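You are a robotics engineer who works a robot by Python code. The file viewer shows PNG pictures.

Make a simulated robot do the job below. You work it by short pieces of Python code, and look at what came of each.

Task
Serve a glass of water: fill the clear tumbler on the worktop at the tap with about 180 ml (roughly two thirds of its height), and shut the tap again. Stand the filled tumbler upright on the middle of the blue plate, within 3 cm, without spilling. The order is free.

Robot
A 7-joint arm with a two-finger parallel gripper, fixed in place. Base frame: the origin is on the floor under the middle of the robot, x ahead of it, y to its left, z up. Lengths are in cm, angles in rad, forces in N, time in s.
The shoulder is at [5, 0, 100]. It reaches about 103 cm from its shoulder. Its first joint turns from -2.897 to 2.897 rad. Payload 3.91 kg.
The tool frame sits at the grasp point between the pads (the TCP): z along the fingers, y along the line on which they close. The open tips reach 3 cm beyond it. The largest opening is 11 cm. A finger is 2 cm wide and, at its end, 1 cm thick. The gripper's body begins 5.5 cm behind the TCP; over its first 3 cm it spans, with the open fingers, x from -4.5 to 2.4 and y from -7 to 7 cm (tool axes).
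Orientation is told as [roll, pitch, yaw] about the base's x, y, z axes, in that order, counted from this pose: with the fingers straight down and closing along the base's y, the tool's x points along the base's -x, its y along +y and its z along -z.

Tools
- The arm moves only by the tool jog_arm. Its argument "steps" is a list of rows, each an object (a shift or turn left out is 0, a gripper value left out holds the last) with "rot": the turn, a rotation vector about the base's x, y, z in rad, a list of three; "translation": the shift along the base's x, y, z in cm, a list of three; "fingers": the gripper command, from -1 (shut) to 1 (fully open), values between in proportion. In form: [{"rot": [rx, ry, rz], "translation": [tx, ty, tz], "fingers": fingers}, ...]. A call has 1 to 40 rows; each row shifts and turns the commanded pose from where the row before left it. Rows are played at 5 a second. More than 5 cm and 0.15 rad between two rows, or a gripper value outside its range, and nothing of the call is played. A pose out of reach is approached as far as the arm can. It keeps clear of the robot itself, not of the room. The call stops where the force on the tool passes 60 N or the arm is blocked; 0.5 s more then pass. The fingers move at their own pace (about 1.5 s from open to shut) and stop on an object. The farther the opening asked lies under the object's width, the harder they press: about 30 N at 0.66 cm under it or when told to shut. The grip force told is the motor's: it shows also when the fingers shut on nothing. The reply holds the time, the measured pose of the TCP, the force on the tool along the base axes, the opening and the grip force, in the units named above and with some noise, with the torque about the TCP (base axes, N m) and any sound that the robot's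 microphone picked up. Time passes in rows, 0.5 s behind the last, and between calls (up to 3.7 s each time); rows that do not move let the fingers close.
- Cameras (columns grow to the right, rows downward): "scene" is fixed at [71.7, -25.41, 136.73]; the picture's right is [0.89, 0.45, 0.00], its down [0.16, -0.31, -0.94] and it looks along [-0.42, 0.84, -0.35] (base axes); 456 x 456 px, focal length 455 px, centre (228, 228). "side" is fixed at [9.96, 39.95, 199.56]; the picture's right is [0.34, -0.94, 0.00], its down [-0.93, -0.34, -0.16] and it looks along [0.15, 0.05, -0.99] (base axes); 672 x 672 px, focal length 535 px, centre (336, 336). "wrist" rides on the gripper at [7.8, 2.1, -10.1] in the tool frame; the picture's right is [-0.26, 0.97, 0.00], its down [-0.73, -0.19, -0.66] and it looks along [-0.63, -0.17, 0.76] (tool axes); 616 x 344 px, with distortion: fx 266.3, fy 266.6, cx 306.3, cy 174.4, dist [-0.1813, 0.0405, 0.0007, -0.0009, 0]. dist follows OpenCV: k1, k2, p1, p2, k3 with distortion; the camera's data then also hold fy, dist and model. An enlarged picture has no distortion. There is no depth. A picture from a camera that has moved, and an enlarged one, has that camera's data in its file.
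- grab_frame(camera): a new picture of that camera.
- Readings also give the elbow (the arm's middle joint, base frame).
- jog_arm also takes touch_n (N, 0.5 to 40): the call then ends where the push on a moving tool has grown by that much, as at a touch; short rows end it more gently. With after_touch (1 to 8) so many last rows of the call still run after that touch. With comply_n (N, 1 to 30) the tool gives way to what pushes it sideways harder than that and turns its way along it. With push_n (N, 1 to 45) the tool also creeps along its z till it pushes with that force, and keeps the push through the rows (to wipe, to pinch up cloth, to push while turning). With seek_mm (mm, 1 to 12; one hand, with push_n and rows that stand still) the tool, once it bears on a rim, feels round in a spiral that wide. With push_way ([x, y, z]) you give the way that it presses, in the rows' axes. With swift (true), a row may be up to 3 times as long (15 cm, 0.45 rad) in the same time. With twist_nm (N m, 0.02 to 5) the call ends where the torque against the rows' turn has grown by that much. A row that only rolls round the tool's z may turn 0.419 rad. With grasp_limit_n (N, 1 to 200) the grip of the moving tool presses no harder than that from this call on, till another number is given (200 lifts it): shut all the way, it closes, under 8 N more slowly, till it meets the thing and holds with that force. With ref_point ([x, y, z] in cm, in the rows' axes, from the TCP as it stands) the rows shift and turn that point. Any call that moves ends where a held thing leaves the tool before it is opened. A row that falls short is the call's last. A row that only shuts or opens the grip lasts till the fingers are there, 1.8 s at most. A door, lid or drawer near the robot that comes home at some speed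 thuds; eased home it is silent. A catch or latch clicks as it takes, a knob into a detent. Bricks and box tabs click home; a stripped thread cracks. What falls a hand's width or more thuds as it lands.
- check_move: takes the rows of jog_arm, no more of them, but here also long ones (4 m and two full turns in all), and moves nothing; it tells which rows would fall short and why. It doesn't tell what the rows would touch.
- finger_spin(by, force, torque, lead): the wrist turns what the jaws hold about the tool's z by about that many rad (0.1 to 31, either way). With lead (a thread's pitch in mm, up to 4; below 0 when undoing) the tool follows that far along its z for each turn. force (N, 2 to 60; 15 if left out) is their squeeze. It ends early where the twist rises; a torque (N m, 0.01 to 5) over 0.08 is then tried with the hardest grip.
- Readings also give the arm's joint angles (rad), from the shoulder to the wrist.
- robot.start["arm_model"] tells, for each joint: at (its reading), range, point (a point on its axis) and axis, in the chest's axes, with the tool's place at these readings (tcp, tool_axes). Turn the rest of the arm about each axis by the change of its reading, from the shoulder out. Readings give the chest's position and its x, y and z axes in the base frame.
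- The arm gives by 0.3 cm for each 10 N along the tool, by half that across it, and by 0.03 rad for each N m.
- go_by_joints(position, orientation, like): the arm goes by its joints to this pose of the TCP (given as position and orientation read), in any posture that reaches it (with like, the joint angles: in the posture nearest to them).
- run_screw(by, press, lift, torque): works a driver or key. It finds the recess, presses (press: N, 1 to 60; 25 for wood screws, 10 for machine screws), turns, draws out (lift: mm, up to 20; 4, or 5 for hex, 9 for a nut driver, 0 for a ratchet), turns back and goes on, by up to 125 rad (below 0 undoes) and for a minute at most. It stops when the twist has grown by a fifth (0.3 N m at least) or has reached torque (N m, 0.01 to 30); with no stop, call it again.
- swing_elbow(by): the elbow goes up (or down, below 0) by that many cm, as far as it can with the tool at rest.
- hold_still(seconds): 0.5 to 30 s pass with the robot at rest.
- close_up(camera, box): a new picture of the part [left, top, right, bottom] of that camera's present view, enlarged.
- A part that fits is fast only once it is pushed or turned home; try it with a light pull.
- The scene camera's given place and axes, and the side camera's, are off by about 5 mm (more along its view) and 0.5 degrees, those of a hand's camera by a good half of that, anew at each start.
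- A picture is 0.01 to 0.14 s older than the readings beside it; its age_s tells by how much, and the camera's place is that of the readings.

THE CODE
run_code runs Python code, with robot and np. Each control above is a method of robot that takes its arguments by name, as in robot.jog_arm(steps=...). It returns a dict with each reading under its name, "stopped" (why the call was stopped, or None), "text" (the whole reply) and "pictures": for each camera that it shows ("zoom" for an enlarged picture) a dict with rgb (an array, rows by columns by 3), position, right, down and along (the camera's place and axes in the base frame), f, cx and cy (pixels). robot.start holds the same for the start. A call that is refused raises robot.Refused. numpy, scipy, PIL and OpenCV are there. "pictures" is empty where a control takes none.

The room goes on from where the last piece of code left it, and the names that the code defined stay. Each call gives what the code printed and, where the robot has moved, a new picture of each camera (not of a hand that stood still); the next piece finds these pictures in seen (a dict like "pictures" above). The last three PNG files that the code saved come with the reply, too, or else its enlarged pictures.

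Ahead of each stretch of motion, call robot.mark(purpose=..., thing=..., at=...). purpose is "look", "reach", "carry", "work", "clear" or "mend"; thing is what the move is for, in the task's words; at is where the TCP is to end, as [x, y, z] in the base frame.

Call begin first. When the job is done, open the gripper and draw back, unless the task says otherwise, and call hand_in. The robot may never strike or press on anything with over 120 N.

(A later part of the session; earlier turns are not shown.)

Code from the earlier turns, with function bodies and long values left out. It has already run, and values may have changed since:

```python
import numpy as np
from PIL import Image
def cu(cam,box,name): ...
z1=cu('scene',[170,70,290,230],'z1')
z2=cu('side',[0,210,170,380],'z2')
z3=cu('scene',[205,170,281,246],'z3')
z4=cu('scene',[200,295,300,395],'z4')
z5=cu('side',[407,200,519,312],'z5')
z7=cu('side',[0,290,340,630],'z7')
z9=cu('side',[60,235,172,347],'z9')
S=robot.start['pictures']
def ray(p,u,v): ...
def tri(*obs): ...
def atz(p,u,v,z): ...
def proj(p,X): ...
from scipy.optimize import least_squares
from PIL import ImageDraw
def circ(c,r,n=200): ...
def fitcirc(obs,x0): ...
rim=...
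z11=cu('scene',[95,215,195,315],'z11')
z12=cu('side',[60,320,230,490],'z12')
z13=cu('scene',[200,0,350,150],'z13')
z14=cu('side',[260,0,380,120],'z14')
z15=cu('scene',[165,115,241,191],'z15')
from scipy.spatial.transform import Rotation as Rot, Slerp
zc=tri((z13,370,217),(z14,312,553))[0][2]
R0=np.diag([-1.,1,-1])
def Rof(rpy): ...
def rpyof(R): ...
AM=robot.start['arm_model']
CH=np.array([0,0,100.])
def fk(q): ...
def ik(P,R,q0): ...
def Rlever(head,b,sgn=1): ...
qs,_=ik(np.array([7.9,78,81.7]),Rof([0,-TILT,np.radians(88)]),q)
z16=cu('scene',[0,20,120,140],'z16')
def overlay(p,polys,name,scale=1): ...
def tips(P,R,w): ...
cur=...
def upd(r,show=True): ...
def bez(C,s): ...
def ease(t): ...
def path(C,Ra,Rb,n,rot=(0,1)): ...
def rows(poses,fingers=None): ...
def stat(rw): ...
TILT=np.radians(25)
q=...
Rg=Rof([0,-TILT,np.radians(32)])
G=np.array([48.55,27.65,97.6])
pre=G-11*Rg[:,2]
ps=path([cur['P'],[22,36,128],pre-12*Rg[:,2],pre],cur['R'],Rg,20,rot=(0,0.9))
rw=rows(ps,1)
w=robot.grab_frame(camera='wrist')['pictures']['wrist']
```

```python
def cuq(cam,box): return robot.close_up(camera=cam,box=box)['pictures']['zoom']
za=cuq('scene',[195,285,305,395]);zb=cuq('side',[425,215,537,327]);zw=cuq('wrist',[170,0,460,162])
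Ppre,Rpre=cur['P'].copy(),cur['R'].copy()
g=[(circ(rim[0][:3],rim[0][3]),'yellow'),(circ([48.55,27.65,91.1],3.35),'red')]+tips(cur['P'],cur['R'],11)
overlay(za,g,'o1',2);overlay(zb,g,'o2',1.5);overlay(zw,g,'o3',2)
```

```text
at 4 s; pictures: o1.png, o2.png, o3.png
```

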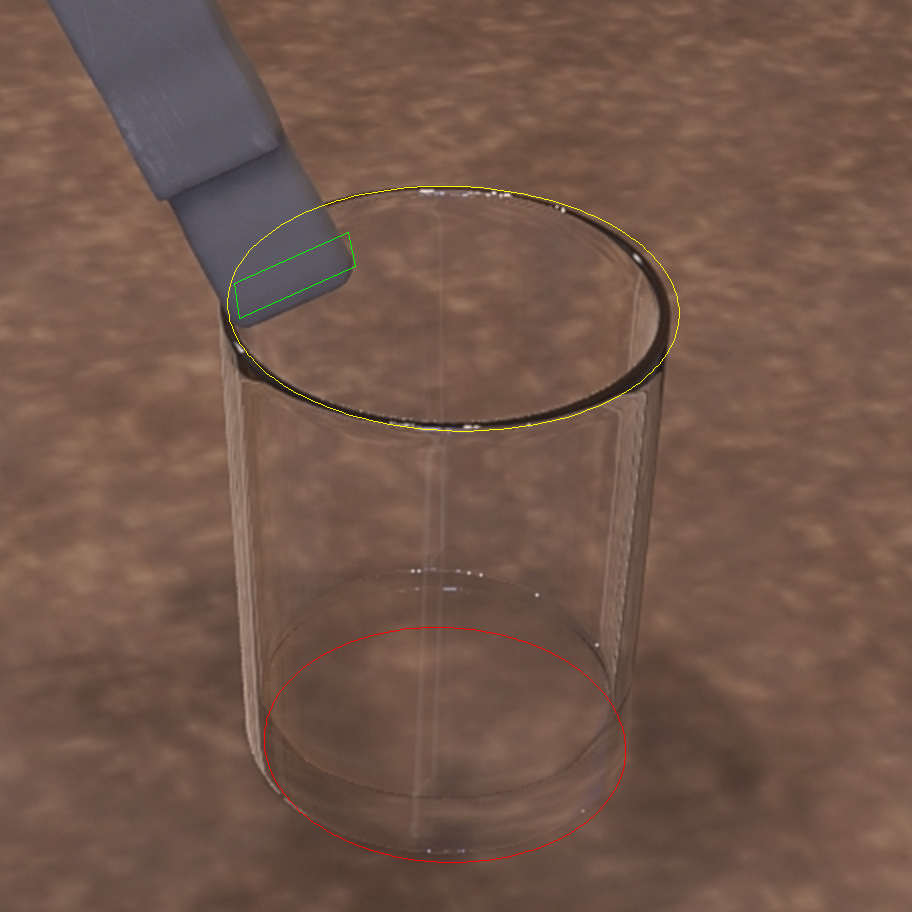

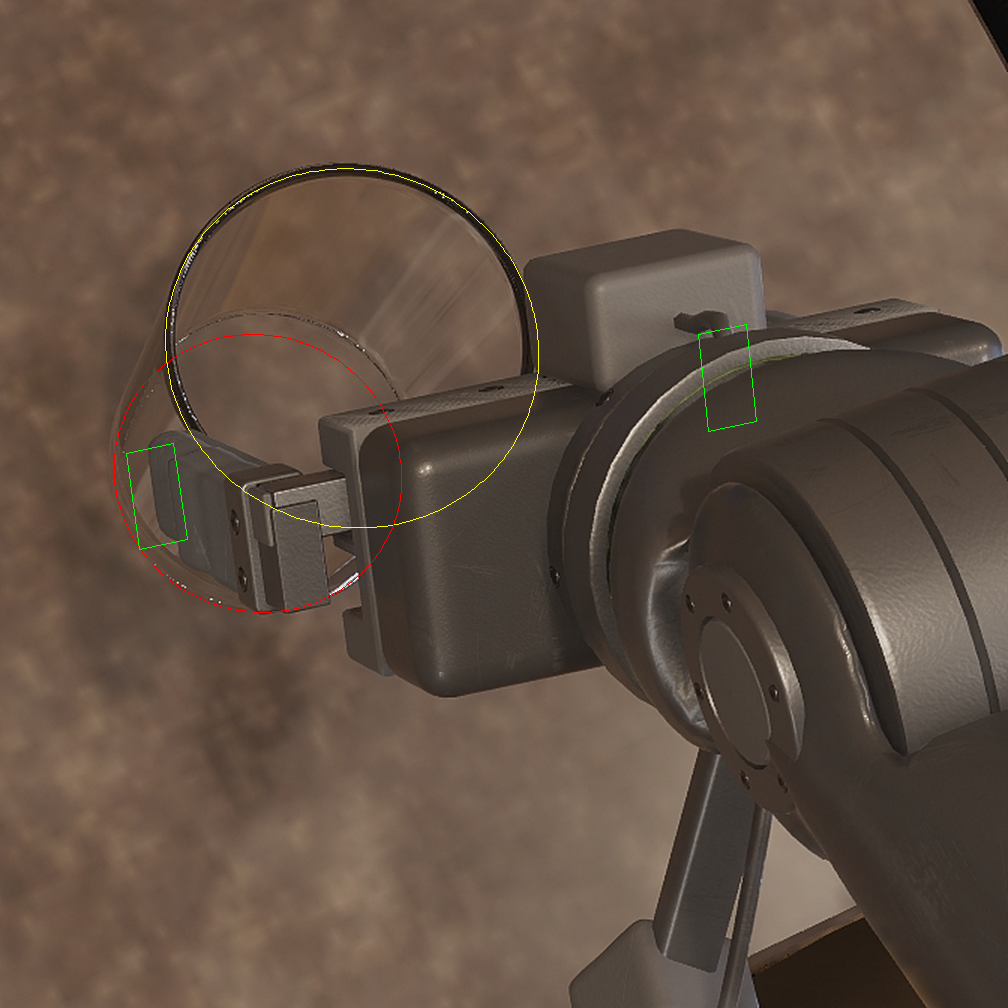

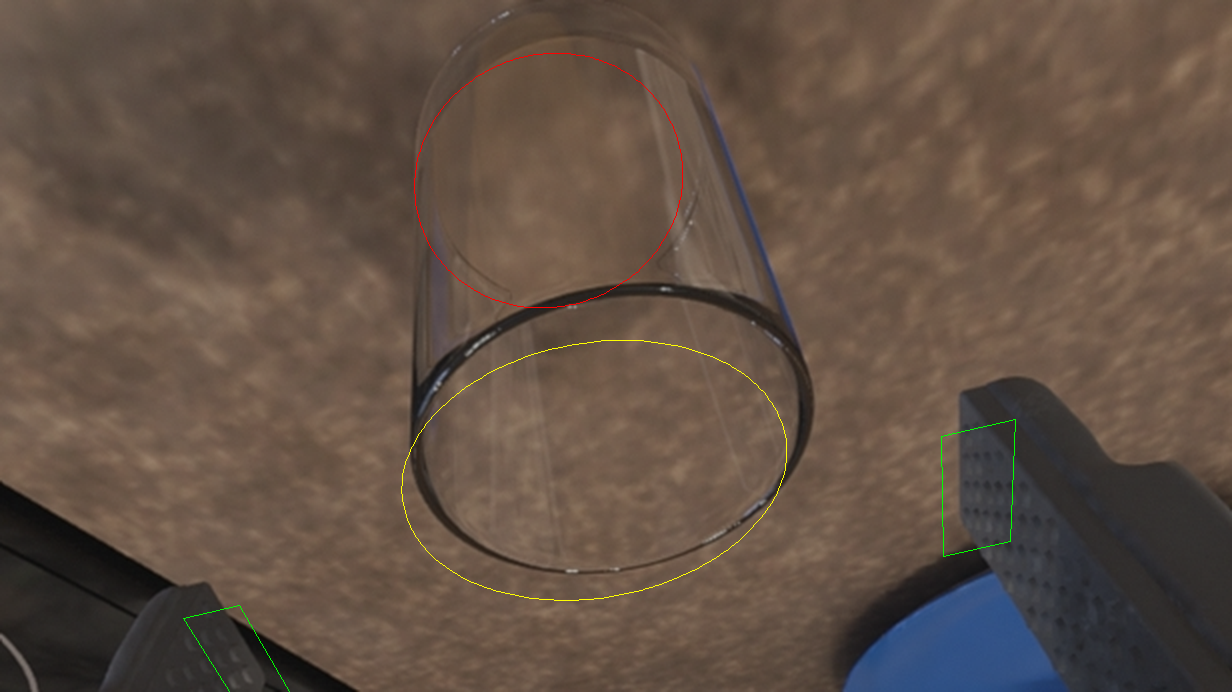

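```python
def camname(p):
    o=np.array(p['position'])
    if np.linalg.norm(o-S['scene']['position'])<0.1: return 0
    if np.linalg.norm(o-S['side']['position'])<0.1: return 1
    return 2
CAL=np.zeros((3,6))
def fix(p,cal=None):
    cal=CAL if cal is None else cal
    d=cal[camname(p)];A=np.stack([p['right'],p['down'],p['along']],1)
    B=A@Rot.from_rotvec(d[3:]).as_matrix();o=dict(p);o['position']=np.array(p['position'])+A@d[:3];o['right'],o['down'],o['along']=B.T
    return o
P0=np.array(robot.start['position']);Rs=Rof(robot.start['orientation'])
known=[(z16,P0+Rs@[-1,-6.5,3],(322/2,826/2)),(z16,P0+Rs@[1,5.5,3],(614/2,766/2)),(z16,P0+Rs@[-1,6.5,3],(694/2,766/2)),
 (za,Ppre+Rpre@[1,-6.5,3],(238/2,331/2)),(za,Ppre+Rpre@[-1,-6.5,3],(357/2,277/2)),
 (zb,Ppre+Rpre@[-1,6.5,3],(146/1.5,441/1.5)),(zb,Ppre+Rpre@[1,6.5,3],(159/1.5,536/1.5)),
 (zw,Ppre+Rpre@[1,5.5,3],(960/2,392/2)),(zw,Ppre+Rpre@[-1,5.5,3],(960/2,521/2)),(zw,Ppre+Rpre@[1,-5.5,3],(209/2,581/2))]
shared=[[(z3,306.5,204),(z9,402,218)],[(z3,285,203.5),(z9,400,249)],[(z3,114,244),(z9,445,503),(S['wrist'],561,64)],[(z11,141,181),(z7,200,394)],[(z13,396,125),(z14,408,385)],[(z13,370,217),(z14,312,553)],[(z1,153,157),(z2,300,447)],[(S['wrist'],364,120),(S['side'],211,638)]]
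rimobs=[(za,np.array([(221,312),(440,188),(671,315),(450,432),(600,220),(600,398),(300,402),(330,204)])/2),(zb,np.array([(165,330),(340,162),(534,345),(215,215),(470,207),(190,430)])/1.5),(zw,np.array([(411,440),(650,283),(814,400),(580,574),(480,328),(760,310),(750,520),(460,538)])/2)]
def BA():
    global CAL
    X0=np.concatenate([tri(*s)[0] for s in shared])
    def res(x):
        cal=x[:18].reshape(3,6);c=x[18:22];X=x[22:].reshape(-1,3);o=[]
        o+=list((cal/np.array([[.4,.4,.9,.007,.007,.007]]*2+[[.25,.25,.6,.005,.005,.005]])).ravel())
        for p,P,uv in known:
            dist=np.linalg.norm(P-p['position']);o+=list((proj(fix(p,cal),P)[0]-uv)/p['f']*dist/0.08)
        for s,P in zip(shared,X):
            for p,u,v in s:
                dist=np.linalg.norm(P-p['position']);sg=max(0.08,1.2*dist/p['f']);o+=list((proj(fix(p,cal),P)[0]-(u,v))/p['f']*dist/sg)
        for p,pts in rimobs:
            for u,v in pts:
                Y=atz(fix(p,cal),u,v,c[2]);o.append((np.hypot(*(Y[:2]-c[:2]))-c[3])/0.1)
        return np.array(o)
    s=least_squares(res,np.r_[np.zeros(18),rim[0],X0],loss='soft_l1',f_scale=2)
    CAL=s.x[:18].reshape(3,6);print(np.c_[CAL[:,:3],np.degrees(CAL[:,3:])]);print('rim',s.x[18:22]);print(s.x[22:].reshape(-1,3));print(s.fun.round(1))
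    return s.x[18:22]
RIM=BA()
g=[(circ(RIM[:3],RIM[3]),'yellow')]+tips(cur['P'],cur['R'],11)
overlay(fix(za),g,'o1',2);overlay(fix(zw),g,'o3',2)
print(fitcirc([(fix(z4),[(222,268),(222,393),(124,335),(316,335),(266,278)]),(fix(z5),[(280,298),(335,312),(385,400),(228,317)]),(fix(zw),[(570/2,37/2),(690/2,220/2),(510/2,292/2),(470/2,75/2)])],[48.5,27.6,92,3.3]))
print(fitcirc([(fix(za),[(445/2,851/2),(583/2,811/2),(295/2,808/2)]),(fix(z5),[(215,470),(250,490),(290,496)]),(fix(zw),[(503/2,15/2),(455/2,50/2)])],[48.5,27.6,91,3.3]))
```

```text
[[ 0.18  0.06  0.47  0.14 -0.18 -0.04]
 [ 0.71  0.06  0.74 -0.09 -0.5  -0.2 ]
 [ 0.24  0.28  0.96  0.02 -0.33 -0.09]]
rim [ 48.19  28.05 100.41   3.98]
[[ 23.11  88.31  98.16]
 [ 22.14  87.97  98.14]
 [ 15.06  84.06  96.23]
 [-22.43  84.66  74.95]
 [ 50.06  54.83 139.3 ]
 [ 48.43  56.7  134.53]
 [ 10.32  81.63 120.12]
 [-11.75  43.47 147.2 ]]
[ 0.4  0.1  0.5  0.3 -0.4 -0.1  1.8  0.1  0.8 -0.2 -1.3 -0.5  1.   1.1  1.6  0.1 -1.1 -0.3 -0.4 -0.   0.1 -0.1  0.4 -0.1  0.2 -0.1 -0.2  0.2 -0.6
 -0.4 -0.5  0.2 -0.3  0.2 -0.2  0.9 -0.2 -0.6  0.1 -0.   0.   0.1  0.  -0.   0.   0.  -0.2 -0.   0.1 -0.4  0.  -0.7  0.1 -0.   0.1  0.1 -0.1  0.1
  0.  -0.1 -0.2  0.1  0.  -0.2 -0.3  0.1 -0.  -0.2 -1.   0.2  1.3  0.4  0.1 -0.2 -0.2  0.2  0.9 -0.9  0.8 -0.4 -0.4  0.5 -1.2  0.1  0.2 -0.3 -0.2
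 -0.1 -0.5  0.4  0.9  0.3  0.2 -0.2]
(array([48.2 , 28.03, 92.38,  3.27]), np.float64(0.07788922548795865))
(array([48.19, 28.  , 91.36,  3.43]), np.float64(0.03472988210710923))
at 4 s; pictures: o1.png, o3.png
```

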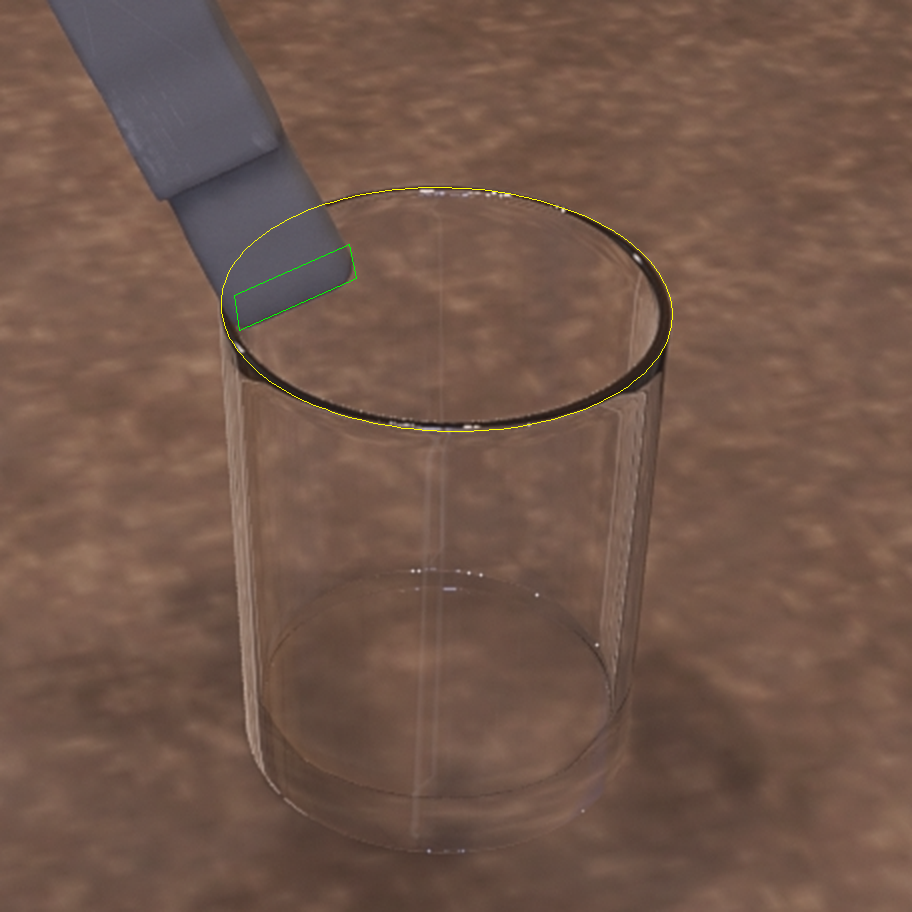

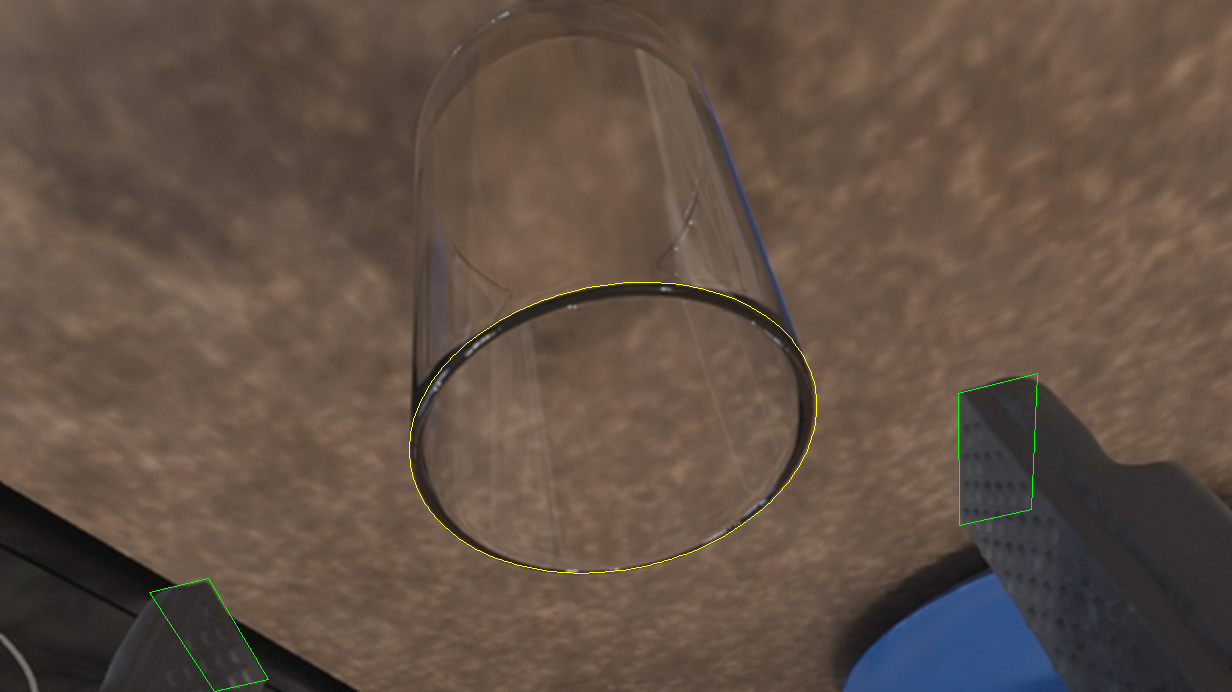

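```python
hd=lambda a: np.array([np.cos(np.radians(a)),np.sin(np.radians(a)),0])
G=np.array([48.19,28.04,97.8])+0.5*hd(32)
robot.mark(purpose='reach',thing='clear tumbler',at=[float(x) for x in G])
ps=path([cur['P'],G-5*Rg[:,2],G],cur['R'],Rg,8);rw=rows(ps,1);stat(rw)
rw+=[{'fingers':-1}]
r=upd(robot.jog_arm(steps=rw,grasp_limit_n=20))
za2=cuq('scene',[190,270,320,400]);overlay(fix(za2),[(circ(RIM[:3],RIM[3]),'yellow')],'o1',2)
```

```text
8 rows; max step 2.12 max rot 0.001
time: 8.2
position: [48.72, 28.27, 97.79]
orientation: [0.0, -0.438, 0.566]
ft_force: [0.0, -0.2, 0.7]
moment: [0.01, -0.03, 0.02]
grip_width: 7.83
finger_force: 17.5
joint angles: [-1.269, 0.237, -0.768, 2.142, 0.426, 0.417, -0.368]
elbow: [11.52, 11.34, 140.25]
joints allow a turn about the tool's z of: [4.014, -4.014]
chest position: [-0.13, 0.04, 99.97]
chest axes: [[1.0, 0.0002, 0.0], [-0.0002, 1.0, 0.0], [0.0, 0.0, 1.0]]
at 8 s; pictures: scene, wrist, side, o1.png
```

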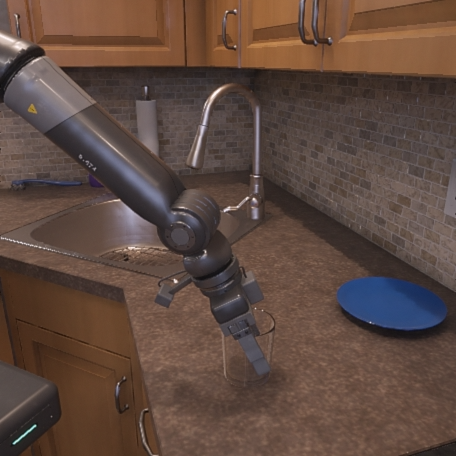

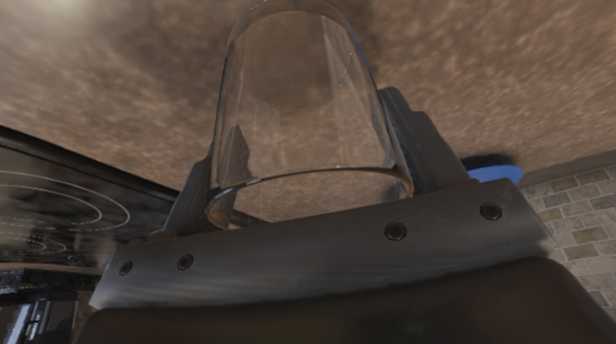

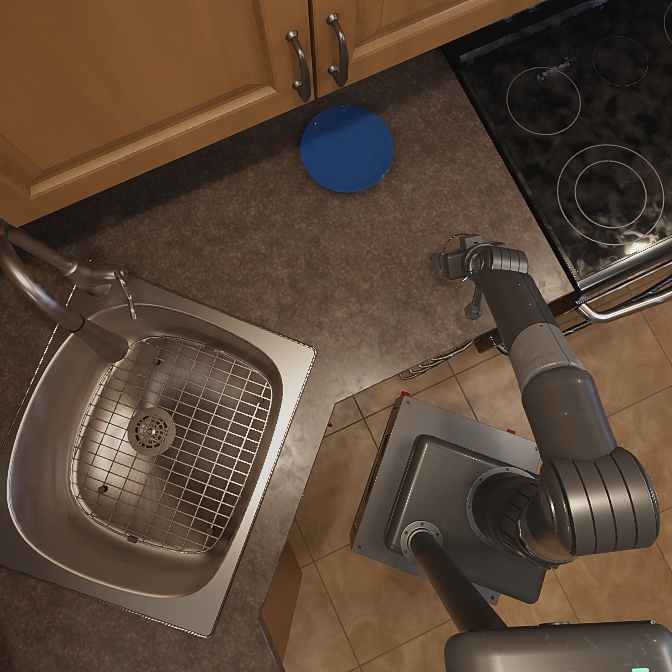

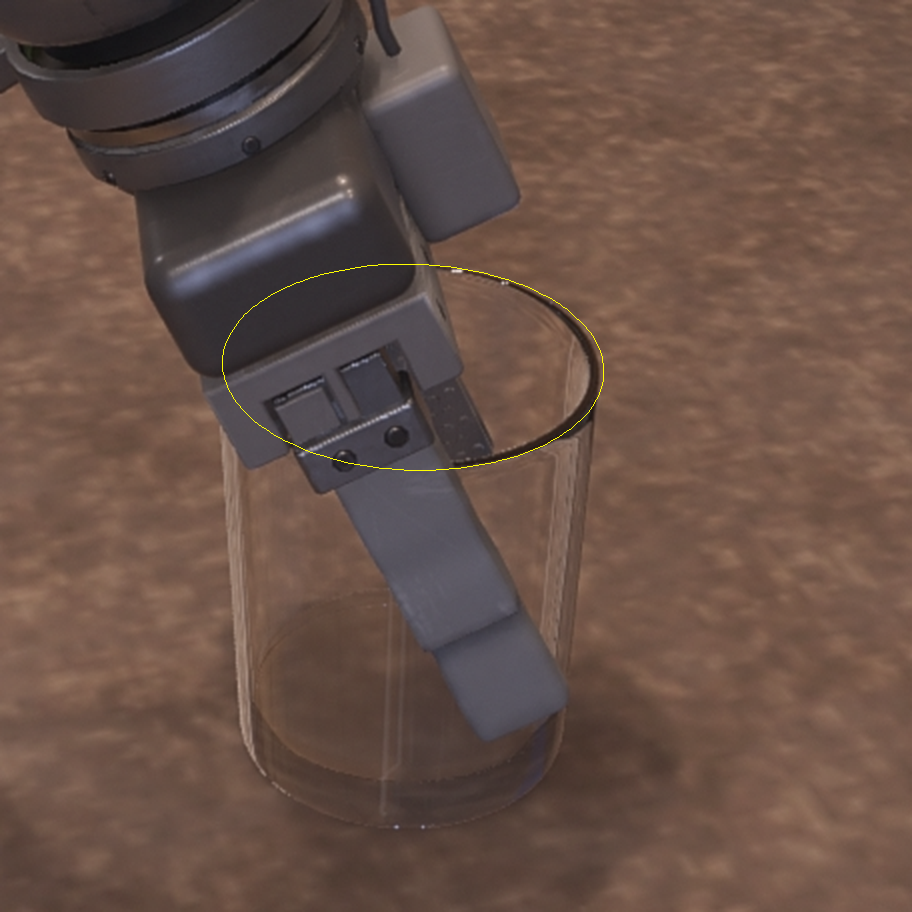

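```python
Pgrasp,Rgrasp=cur['P'].copy(),cur['R'].copy()
wgrasp=seen['wrist']
a,e1=tri((fix(z15),176,304),(fix(z2),452,547));b,e2=tri((fix(z15),234,64),(fix(z2),297,444))
ax=(a-b)/np.linalg.norm(a-b);print(a,e1,b,e2,ax,np.degrees(np.arccos(-ax[2])))
def ring(c,n,r,k=60):
    n=np.array(n)/np.linalg.norm(n);u=np.cross(n,[0.3,0.1,1]);u/=np.linalg.norm(u);v=np.cross(n,u);t=np.linspace(0,2*np.pi,k)[:,None];return c+r*(u*np.cos(t)+v*np.sin(t))
NOZ=a+0.6*ax;print('nozzle',NOZ)
for v in (0,20,40,80,120):
    t=(-v*-ax[2]+np.sqrt((v*ax[2])**2+2*981*(NOZ[2]-84.3)))/981;print(v,NOZ[:2]+ax[:2]*v*t)
SK=np.r_[NOZ[:2]+1.3*ax[:2]/np.linalg.norm(ax[:2]),75];print(SK)
g=[(ring(a,ax,2.4),'lime'),(ring(b,ax,1.45),'lime'),(NOZ,'red'),(circ(SK,3.4),'yellow'),(circ(SK+[0,0,9.3],3.95),'cyan')]
overlay(fix(z15),g,'o1',1.5);overlay(fix(z12),g,'o2',1.5)
```

```text
[  8.55  79.36 109.48] [0.04, 0.04] [ 10.35  81.85 119.96] [0.02, 0.02] [-0.17 -0.23 -0.96] 16.305337110391743
nozzle [  8.45  79.23 108.9 ]
0 [ 8.45 79.23]
20 [ 7.77 78.3 ]
40 [ 7.21 77.52]
80 [ 6.35 76.34]
120 [ 5.77 75.54]
[ 7.69 78.18 75.  ]
at 8 s; pictures: o1.png, o2.png
```

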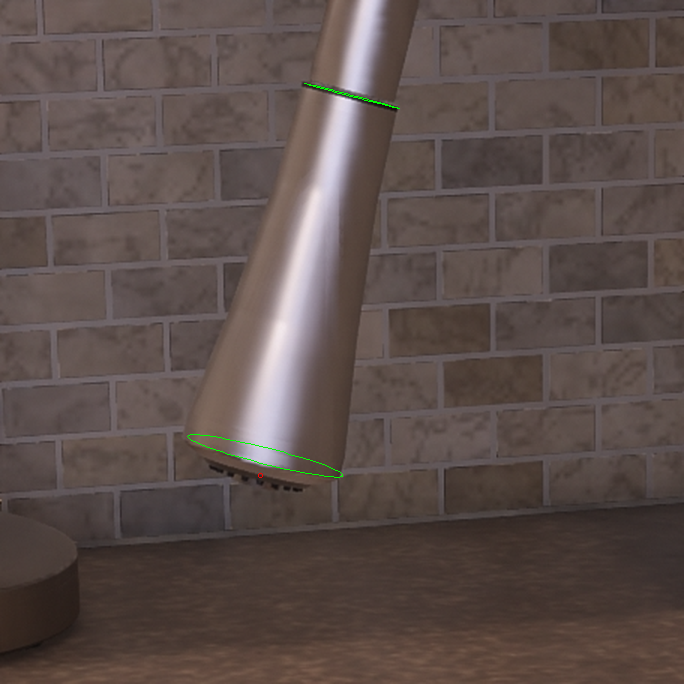

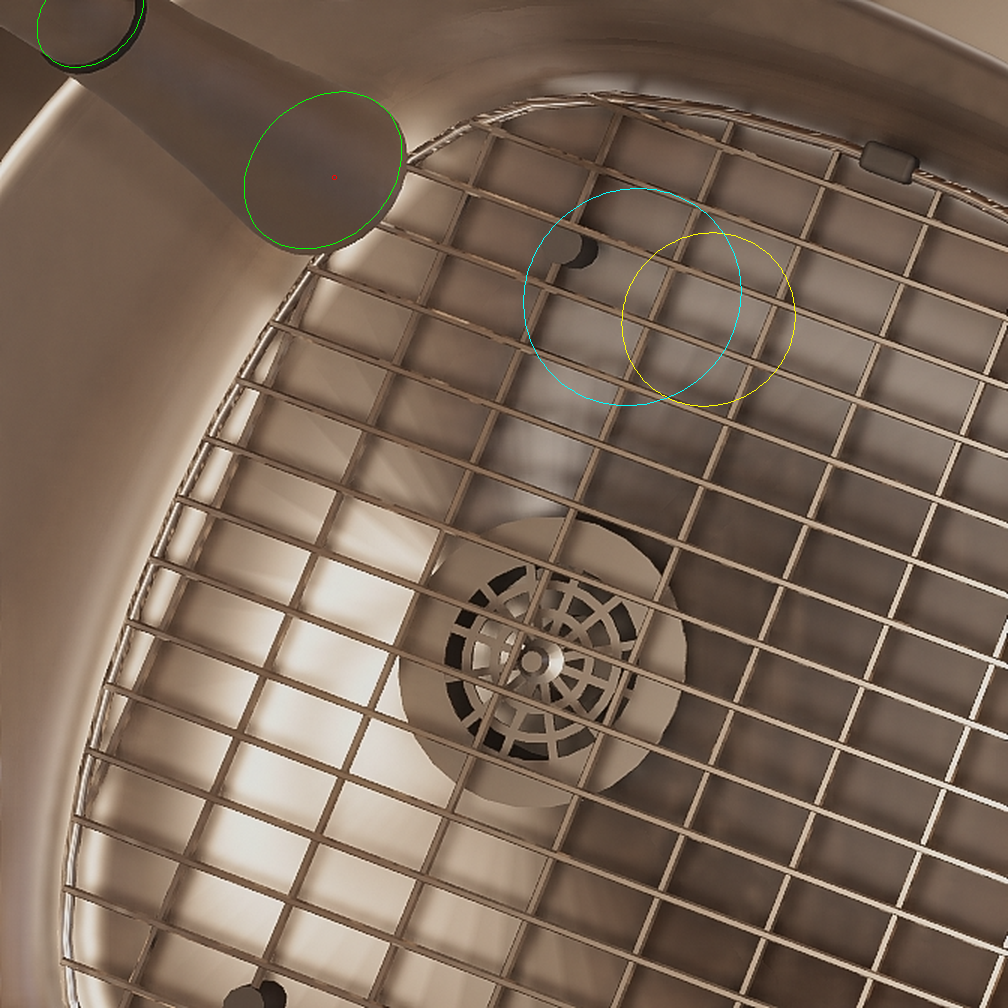

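```python
from matplotlib.path import Path as MP
```

```text
Traceback (most recent call last):
  File "code14", line 2, in <module>
    from matplotlib.path import Path as MP
ModuleNotFoundError: No module named 'matplotlib'
at 8 s; pictures: none, as the robot has not moved
```

```python
import cv2
basin=np.array([atz(fix(z7),*uv,91.4)[:2] for uv in [(270,27),(200,42),(150,82),(90,160),(40,280),(15,400),(40,500),(150,565),(320,607),(400,580),(450,510),(545,300),(558,200),(520,125),(420,65),(340,37)]],np.float32)
def d_sink(P):
    o=[]
    for p in P:
        d=cv2.pointPolygonTest(basin,(float(p[0]),float(p[1])),True)-np.clip((91.4-p[2])/16,0,1)*3
        h=p[2]-91.4
        o.append(h if d<=0 else (np.hypot(d,h) if h>0 else d))
    return np.array(o)
body=tri((fix(z3),309,28),(fix(z9),42,180))[0];print(body)
caps=[(a,a-3*ax,2.5),(a-3*ax,b,2.0),(b,np.array([13,86,127.5]),1.5),(np.array([13,86,127.5]),np.array([17,92,129]),1.5),(np.r_[body[:2],125],body,1.5),(body,np.r_[body[:2],91],2.9)]
def d_caps(P,caps=caps):
    o=[]
    for A,B,r in caps:
        t=np.clip((P-A)@(B-A)/((B-A)@(B-A)),0,1);o.append(np.linalg.norm(P-A-t[:,None]*(B-A),axis=1)-r)
    return np.min(o,0)
def hand(w):
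    H=[[x,y,z,0] for x in (-2.4,0,2.4) for y in np.linspace(-7,7,7) for z in (-5.5,-8,-10.5)]
    H+=[[-4.8,y,z,0] for y in (-2,0,2) for z in (-6,-10)]
    H+=[[x,s*(w/2+t),z,0] for x in (-1,1) for s in (1,-1) for t in (0,1.2) for z in (3,1,-1,-3)]
    H+=[[0,0,-12,3.8],[0,0,-16,4.5],[0,2,-20.5,5.2],[0,-2,-20.5,5.2],[8.6,2.3,-11,3.0]]
    return np.array(H)
def clear(ps,w,glass=False):
    H=hand(w);o=[]
    for P,R in ps:
        X=P+H[:,:3]@R.T;row=[(d_caps(X)-H[:,3]).min(),(d_sink(X)-H[:,3]).min()]
        if glass: row.append(d_sink(circ(P-[0,0,6.7],4,12)).min())
        o.append(np.r_[P,row])
    return np.array(o)
SK=np.array([7.5,77.9,75.2]);Rk=Rof([0,-TILT,np.radians(88)])
K=SK+0.55*hd(88)+[0,0,6.7]
ps=path([cur['P'],cur['P']+[0,0,14],[26,50,104],[7,66,112],[7.4,76,98],K+[0,0,2.0]],cur['R'],Rk,32,rot=(0.08,0.85))
print(clear(ps,7.8,True));rw=rows(ps);stat(rw);print(robot.check_move(steps=rw)['text'])
```

```text
[ 19.66  96.06 104.55]
[[ 48.72  28.27  97.79  55.25   3.25  -0.31]
 [ 48.72  28.27  97.99  55.24   3.44  -0.11]
 [ 48.69  28.3   98.57  55.18   4.03   0.47]
 [ 48.56  28.42  99.51  54.98   4.97   1.41]
 [ 48.2   28.77 100.75  54.53   6.21   2.65]
 [ 47.45  29.47 102.1   53.61   7.56   4.  ]
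 [ 46.28  30.59 103.33  52.11   8.79   5.23]
 [ 44.73  32.06 104.35  50.06   9.8    6.25]
 [ 42.88  33.81 105.14  47.58  10.6    7.04]
 [ 40.79  35.8  105.74  44.8   11.2    7.64]
 [ 38.51  37.98 106.19  41.78  11.65   8.09]
 [ 36.06  40.33 106.5   38.57  11.96   8.4 ]
 [ 33.49  42.83 106.69  35.24  12.15   8.59]
 [ 30.83  45.46 106.77  31.81  12.23   8.67]
 [ 28.11  48.19 106.73  28.35  12.19   8.63]
 [ 25.37  51.01 106.57  24.9   12.03   8.47]
 [ 22.66  53.89 106.26  21.51  11.72   8.16]
 [ 20.01  56.81 105.79  18.26  11.25   7.69]
 [ 17.48  59.73 105.1   15.21  10.56   7.  ]
 [ 15.12  62.63 104.17  12.48   9.62   6.07]
 [ 13.01  65.46 102.92   9.59   8.42   5.21]
 [ 11.21  68.13 101.34   6.68   7.45   5.32]
 [  9.79  70.55  99.41   4.74   6.92   6.2 ]
 [  8.78  72.64  97.22   4.21   6.64   7.02]
 [  8.14  74.33  94.9    3.53   6.64   7.21]
 [  7.77  75.64  92.61   3.81   6.68   7.12]
 [  7.59  76.6   90.46   3.61   6.34   6.89]
 [  7.52  77.3   88.54   3.37   5.71   6.59]
 [  7.5   77.79  86.91   3.37   5.52   6.3 ]
 [  7.51  78.11  85.61   3.62   5.27   6.04]
 [  7.51  78.31  84.66   3.92   5.08   5.86]
 [  7.52  78.42  84.09   4.15   4.97   5.74]
 [  7.52  78.45  83.9    4.23   4.93   5.71]]
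32 rows; max step 3.97 max rot 0.062
every row is in reach
at 8 s; pictures: scene, wrist, side
```

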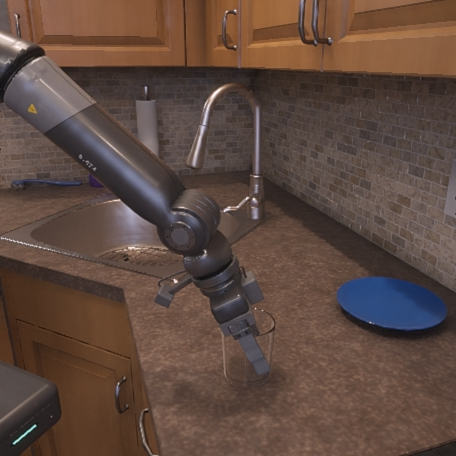

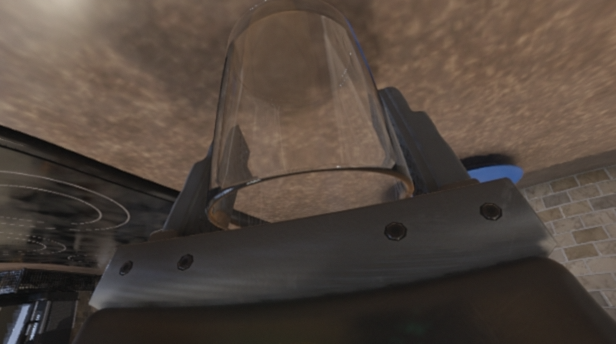

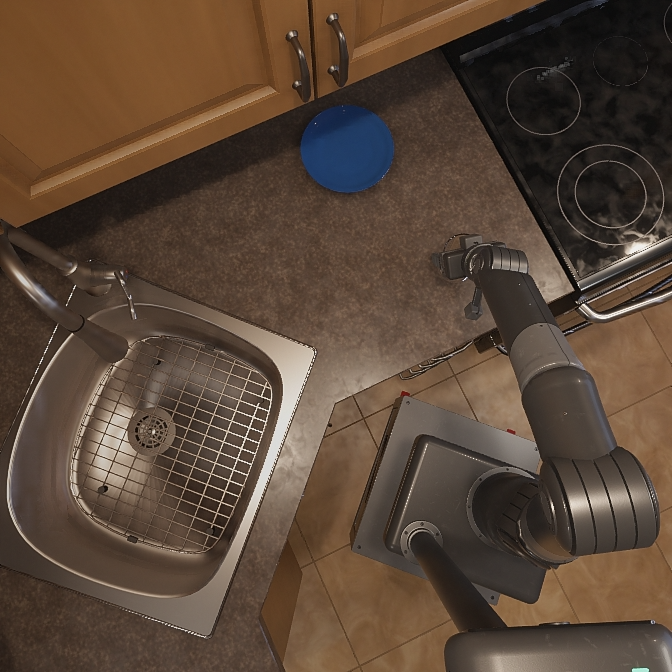

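```python
robot.mark(purpose='carry',thing='clear tumbler, to stand under the tap',at=[float(x) for x in K])
r=upd(robot.jog_arm(steps=rw))
r=upd(robot.hold_still(seconds=2));Fempty=r['ft_force']
```

```text
time: 15.2
position: [7.56, 78.52, 83.94]
orientation: [-0.003, -0.438, 1.531]
ft_force: [0.6, 1.2, -3.0]
moment: [0.04, 0.0, 0.02]
grip_width: 7.78
finger_force: 17.6
joint angles: [-1.681, 0.911, -0.237, 1.309, 0.342, 0.517, -0.216]
elbow: [1.99, 35.28, 122.6]
joints allow a turn about the tool's z of: [1.571, -3.665]
chest position: [-0.13, 0.05, 99.97]
chest axes: [[1.0, 0.0002, 0.0], [-0.0002, 1.0, -0.0002], [0.0, 0.0002, 1.0]]
time: 17.2
position: [7.56, 78.52, 83.97]
orientation: [-0.003, -0.438, 1.531]
ft_force: [-0.7, 0.0, -2.8]
mean force: [0.04, -0.15, -2.69]
moment: [0.0, -0.01, -0.01]
grip_width: 7.78
finger_force: 17.3
joint angles: [-1.681, 0.909, -0.239, 1.309, 0.342, 0.517, -0.216]
elbow: [1.99, 35.28, 122.6]
chest position: [-0.13, 0.05, 99.97]
chest axes: [[1.0, 0.0002, 0.0], [-0.0002, 1.0, -0.0002], [0.0, 0.0002, 1.0]]
at 17 s; pictures: scene, wrist, side
```

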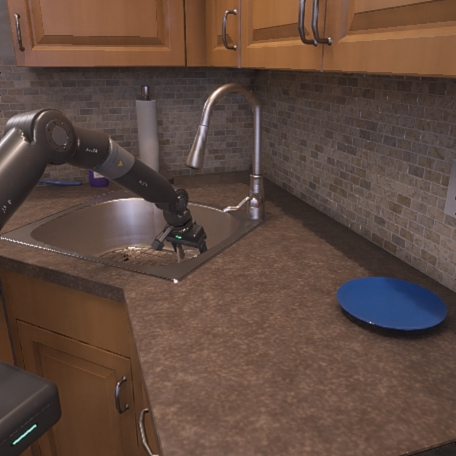

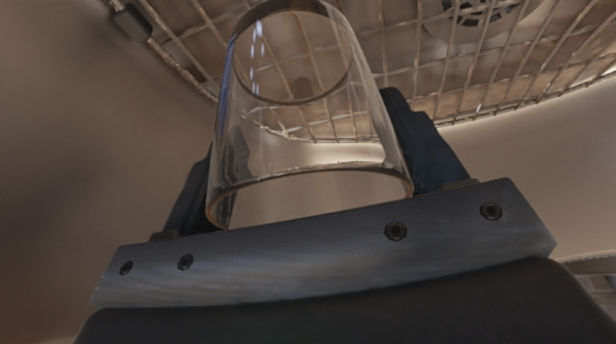

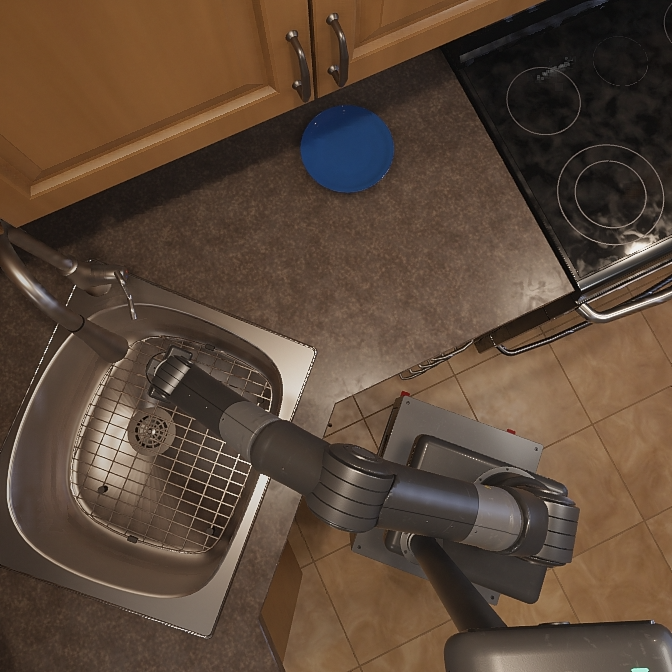

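```python
r=upd(robot.jog_arm(steps=[{'translation':[0,0,-0.35]}]*3+[{'translation':[0,0,-0.16]}]*13,touch_n=3))
```

```text
time: 20.2
position: [7.45, 78.48, 81.63]
orientation: [-0.003, -0.438, 1.531]
ft_force: [0.5, 0.1, -2.6]
moment: [-0.06, -0.02, -0.01]
grip_width: 7.78
finger_force: 17.7
joint angles: [-1.674, 0.941, -0.223, 1.312, 0.344, 0.48, -0.22]
elbow: [1.85, 36.2, 121.78]
joints allow a turn about the tool's z of: [1.745, -3.665]
chest position: [-0.13, 0.05, 99.97]
chest axes: [[1.0, 0.0002, 0.0], [-0.0002, 1.0, -0.0002], [0.0, 0.0002, 1.0]]
stopped in row 13: the force on the tool changed by as much as was asked; the commanded pose now lies on the row's line, as far along as the tool got
at 20 s; pictures: scene, wrist, side
```

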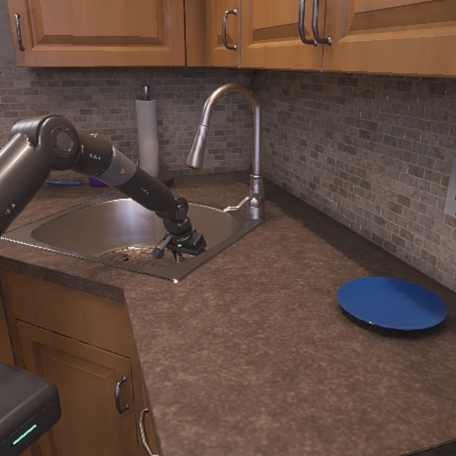

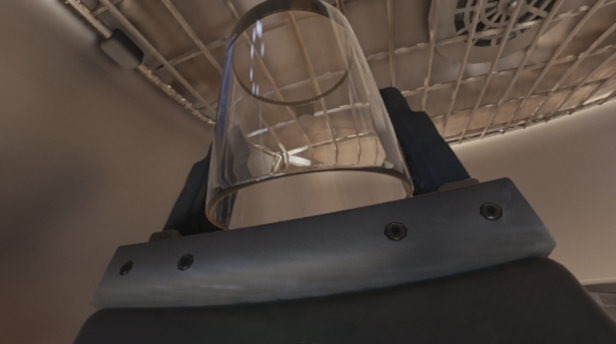

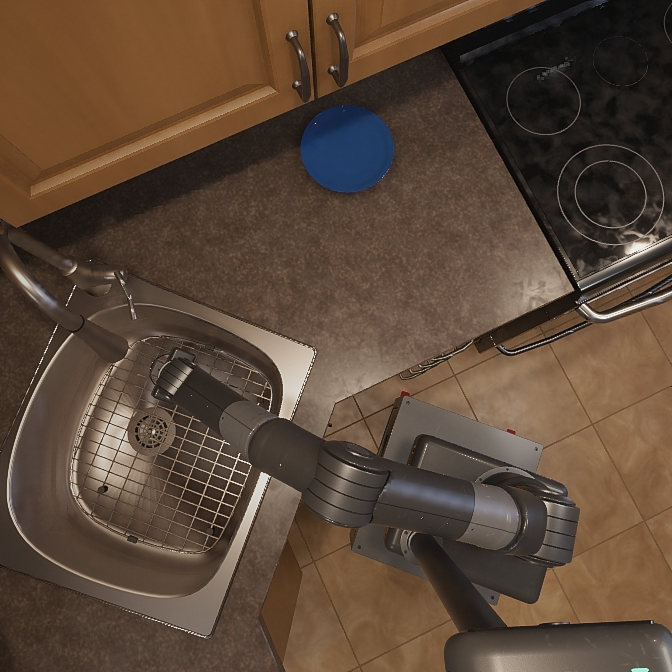

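```python
r=upd(robot.jog_arm(steps=[{'translation':[0,0,-0.12]},{},{},{},{}]))
```

```text
time: 21.2
position: [7.33, 78.46, 81.62]
orientation: [-0.003, -0.438, 1.531]
ft_force: [-0.8, -0.2, -0.2]
mean force: [-0.17, -0.02, 0.33]
moment: [0.02, 0.03, 0.01]
grip_width: 7.78
finger_force: 18.0
joint angles: [-1.674, 0.939, -0.223, 1.316, 0.344, 0.478, -0.22]
elbow: [2.12, 36.34, 121.7]
joints allow a turn about the tool's z of: [1.745, -3.665]
chest position: [-0.13, 0.04, 99.97]
chest axes: [[1.0, 0.0002, 0.0], [-0.0002, 1.0, -0.0001], [0.0, 0.0001, 1.0]]
at 21 s; pictures: scene, wrist, side
```

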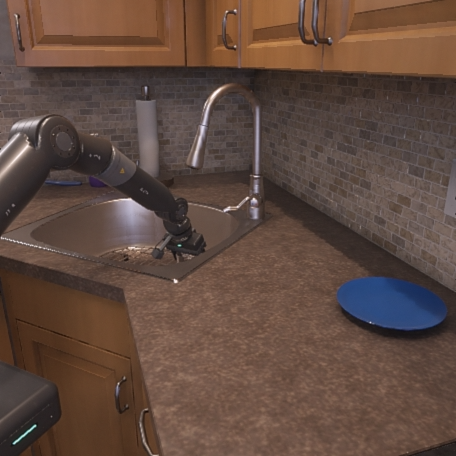

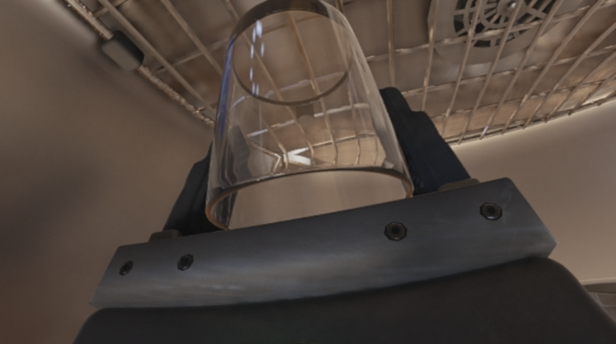

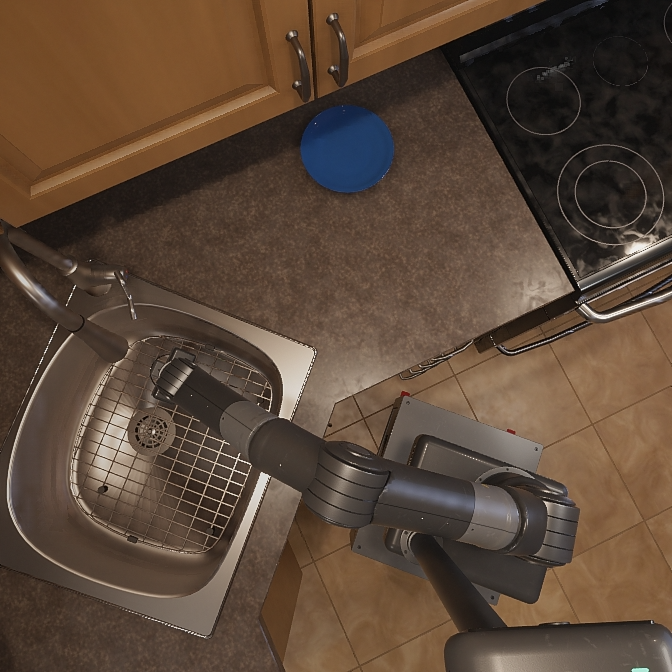

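```python
Pk,Rk1=cur['P'].copy(),cur['R'].copy();wsink=seen['wrist']
LV=np.array([tri((fix(z3),*u),(fix(z9),*v))[0] for u,v in [((114,244),(445,503)),((143,229),(436,455)),((198,228),(417,378)),((255,173),(372,280)),((298,163),(338,220))]]);print(LV)
red=tri((fix(z3),306.5,204),(fix(z9),402,218))[0];blue=tri((fix(z3),285,203.5),(fix(z9),400,249))[0]
cap=(red+blue)/2;hub=np.r_[body[:2]-cap[:2],0];hub/=np.linalg.norm(hub);print(cap,hub,np.degrees(np.arctan2(hub[1],hub[0])),np.degrees(np.arctan2(*(red-blue)[[1,0]]))+90)
g=[(LV,'lime'),(ring(cap+3.9*hub,hub,2.1),'yellow'),(ring(cap+1.5*hub,hub,1.9),'yellow'),(np.array([cap,cap+8.5*hub]),'red')]
overlay(fix(z3),g,'o1',2);overlay(fix(z9),g,'o2',1.4)
LG=0.55*LV[1]+0.45*LV[2];print('LG',LG)
def about(P,R,c,axis,ang):
    Q=Rot.from_rotvec(axis*ang).as_matrix();return c+Q@(P-c),Q@R
for sg in (1,-1):
 for head,bb in [(125,30),(125,40),(125,50)]:
    R=Rlever(np.radians(head),np.radians(bb),sg);P=LG-1.6*R[:,2]
    q0=np.array([-1.3,0.9,0,1.0,0.9,0.8,-2.8 if sg==1 else 0.3])
    for an in (0,15,30):
        P2,R2=about(P,R,cap,hub,np.radians(an));q2,e=ik(P2,R2,q0);print(sg,head,bb,an,q2,round(e,2),clear([(P2,R2)],3.5)[0])
```

```text
[[15.05 84.07 96.21]
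 [16.34 84.62 97.  ]
 [18.46 86.26 96.89]
 [20.71 87.7  99.52]
 [22.14 89.43 99.74]]
[22.63 88.13 98.15] [-0.35  0.94  0.  ] 110.51840427302216 109.50648822561826
LG [17.29 85.36 96.95]
1 125 30 0 [-0.91  1.03  0.7   1.11  0.54  0.57 -3.  ] 0.01 [18.09 84.22 97.75  5.61  2.32]
1 125 30 15 [-1.05  1.    0.37  1.01  0.98  0.84 -3.  ] 0.01 [18.17 84.25 99.22  5.37  3.48]
1 125 30 30 [-1.19  1.03  0.01  0.91  1.36  1.12 -2.87] 0.0 [ 18.61  84.42 100.61   4.92   3.75]
1 125 40 0 [-1.25  0.93  0.05  1.01  0.91  0.82 -3.  ] 0.0 [18.   84.35 97.98  5.45  2.39]
1 125 40 15 [-1.23  1.    0.    0.87  1.03  1.05 -2.84] 0.0 [18.14 84.41 99.45  5.29  3.93]
1 125 40 30 [-1.2   1.1   0.01  0.7   1.13  1.23 -2.65] 0.0 [ 18.63  84.59 100.83   4.89   5.6 ]
1 125 50 0 [-1.3   0.97 -0.01  0.87  0.67  0.93 -2.76] 0.0 [17.88 84.52 98.18  5.35  2.58]
1 125 50 15 [-1.26  1.08 -0.    0.65  0.8   1.19 -2.63] 0.0 [18.07 84.59 99.65  5.28  4.01]
1 125 50 30 [-1.22  1.32  0.    0.19  0.94  1.47 -2.36] 0.19 [ 18.61  84.79 101.02   4.95   5.63]
-1 125 30 0 [-1.24  0.92  0.01  1.11  1.26  0.81 -0.16] 0.0 [18.09 84.22 97.75  5.42  2.32]
-1 125 30 15 [-1.22  0.97  0.01  1.01  1.29  0.98  0.06] 0.0 [18.17 84.25 99.22  5.37  3.48]
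-1 125 30 30 [-1.19  1.03  0.01  0.91  1.36  1.13  0.27] 0.0 [ 18.61  84.42 100.61   4.92   4.15]
-1 125 40 0 [-1.27  0.93  0.    1.01  0.95  0.83  0.13] 0.0 [18.   84.35 97.98  3.42  2.39]
-1 125 40 15 [-1.24  1.    0.    0.87  1.03  1.05  0.3 ] 0.0 [18.14 84.41 99.45  4.53  3.93]
-1 125 40 30 [-1.2   1.1   0.01  0.7   1.13  1.23  0.49] 0.0 [ 18.63  84.59 100.83   4.89   5.6 ]
-1 125 50 0 [-1.3   0.97 -0.01  0.87  0.67  0.93  0.38] 0.0 [17.88 84.52 98.18  1.39  2.58]
-1 125 50 15 [-1.26  1.08 -0.    0.65  0.8   1.19  0.51] 0.0 [18.07 84.59 99.65  3.08  4.01]
-1 125 50 30 [-1.22  1.32  0.    0.19  0.94  1.47  0.78] 0.2 [ 18.61  84.79 101.02   4.95   5.63]
at 21 s; pictures: o1.png, o2.png
```

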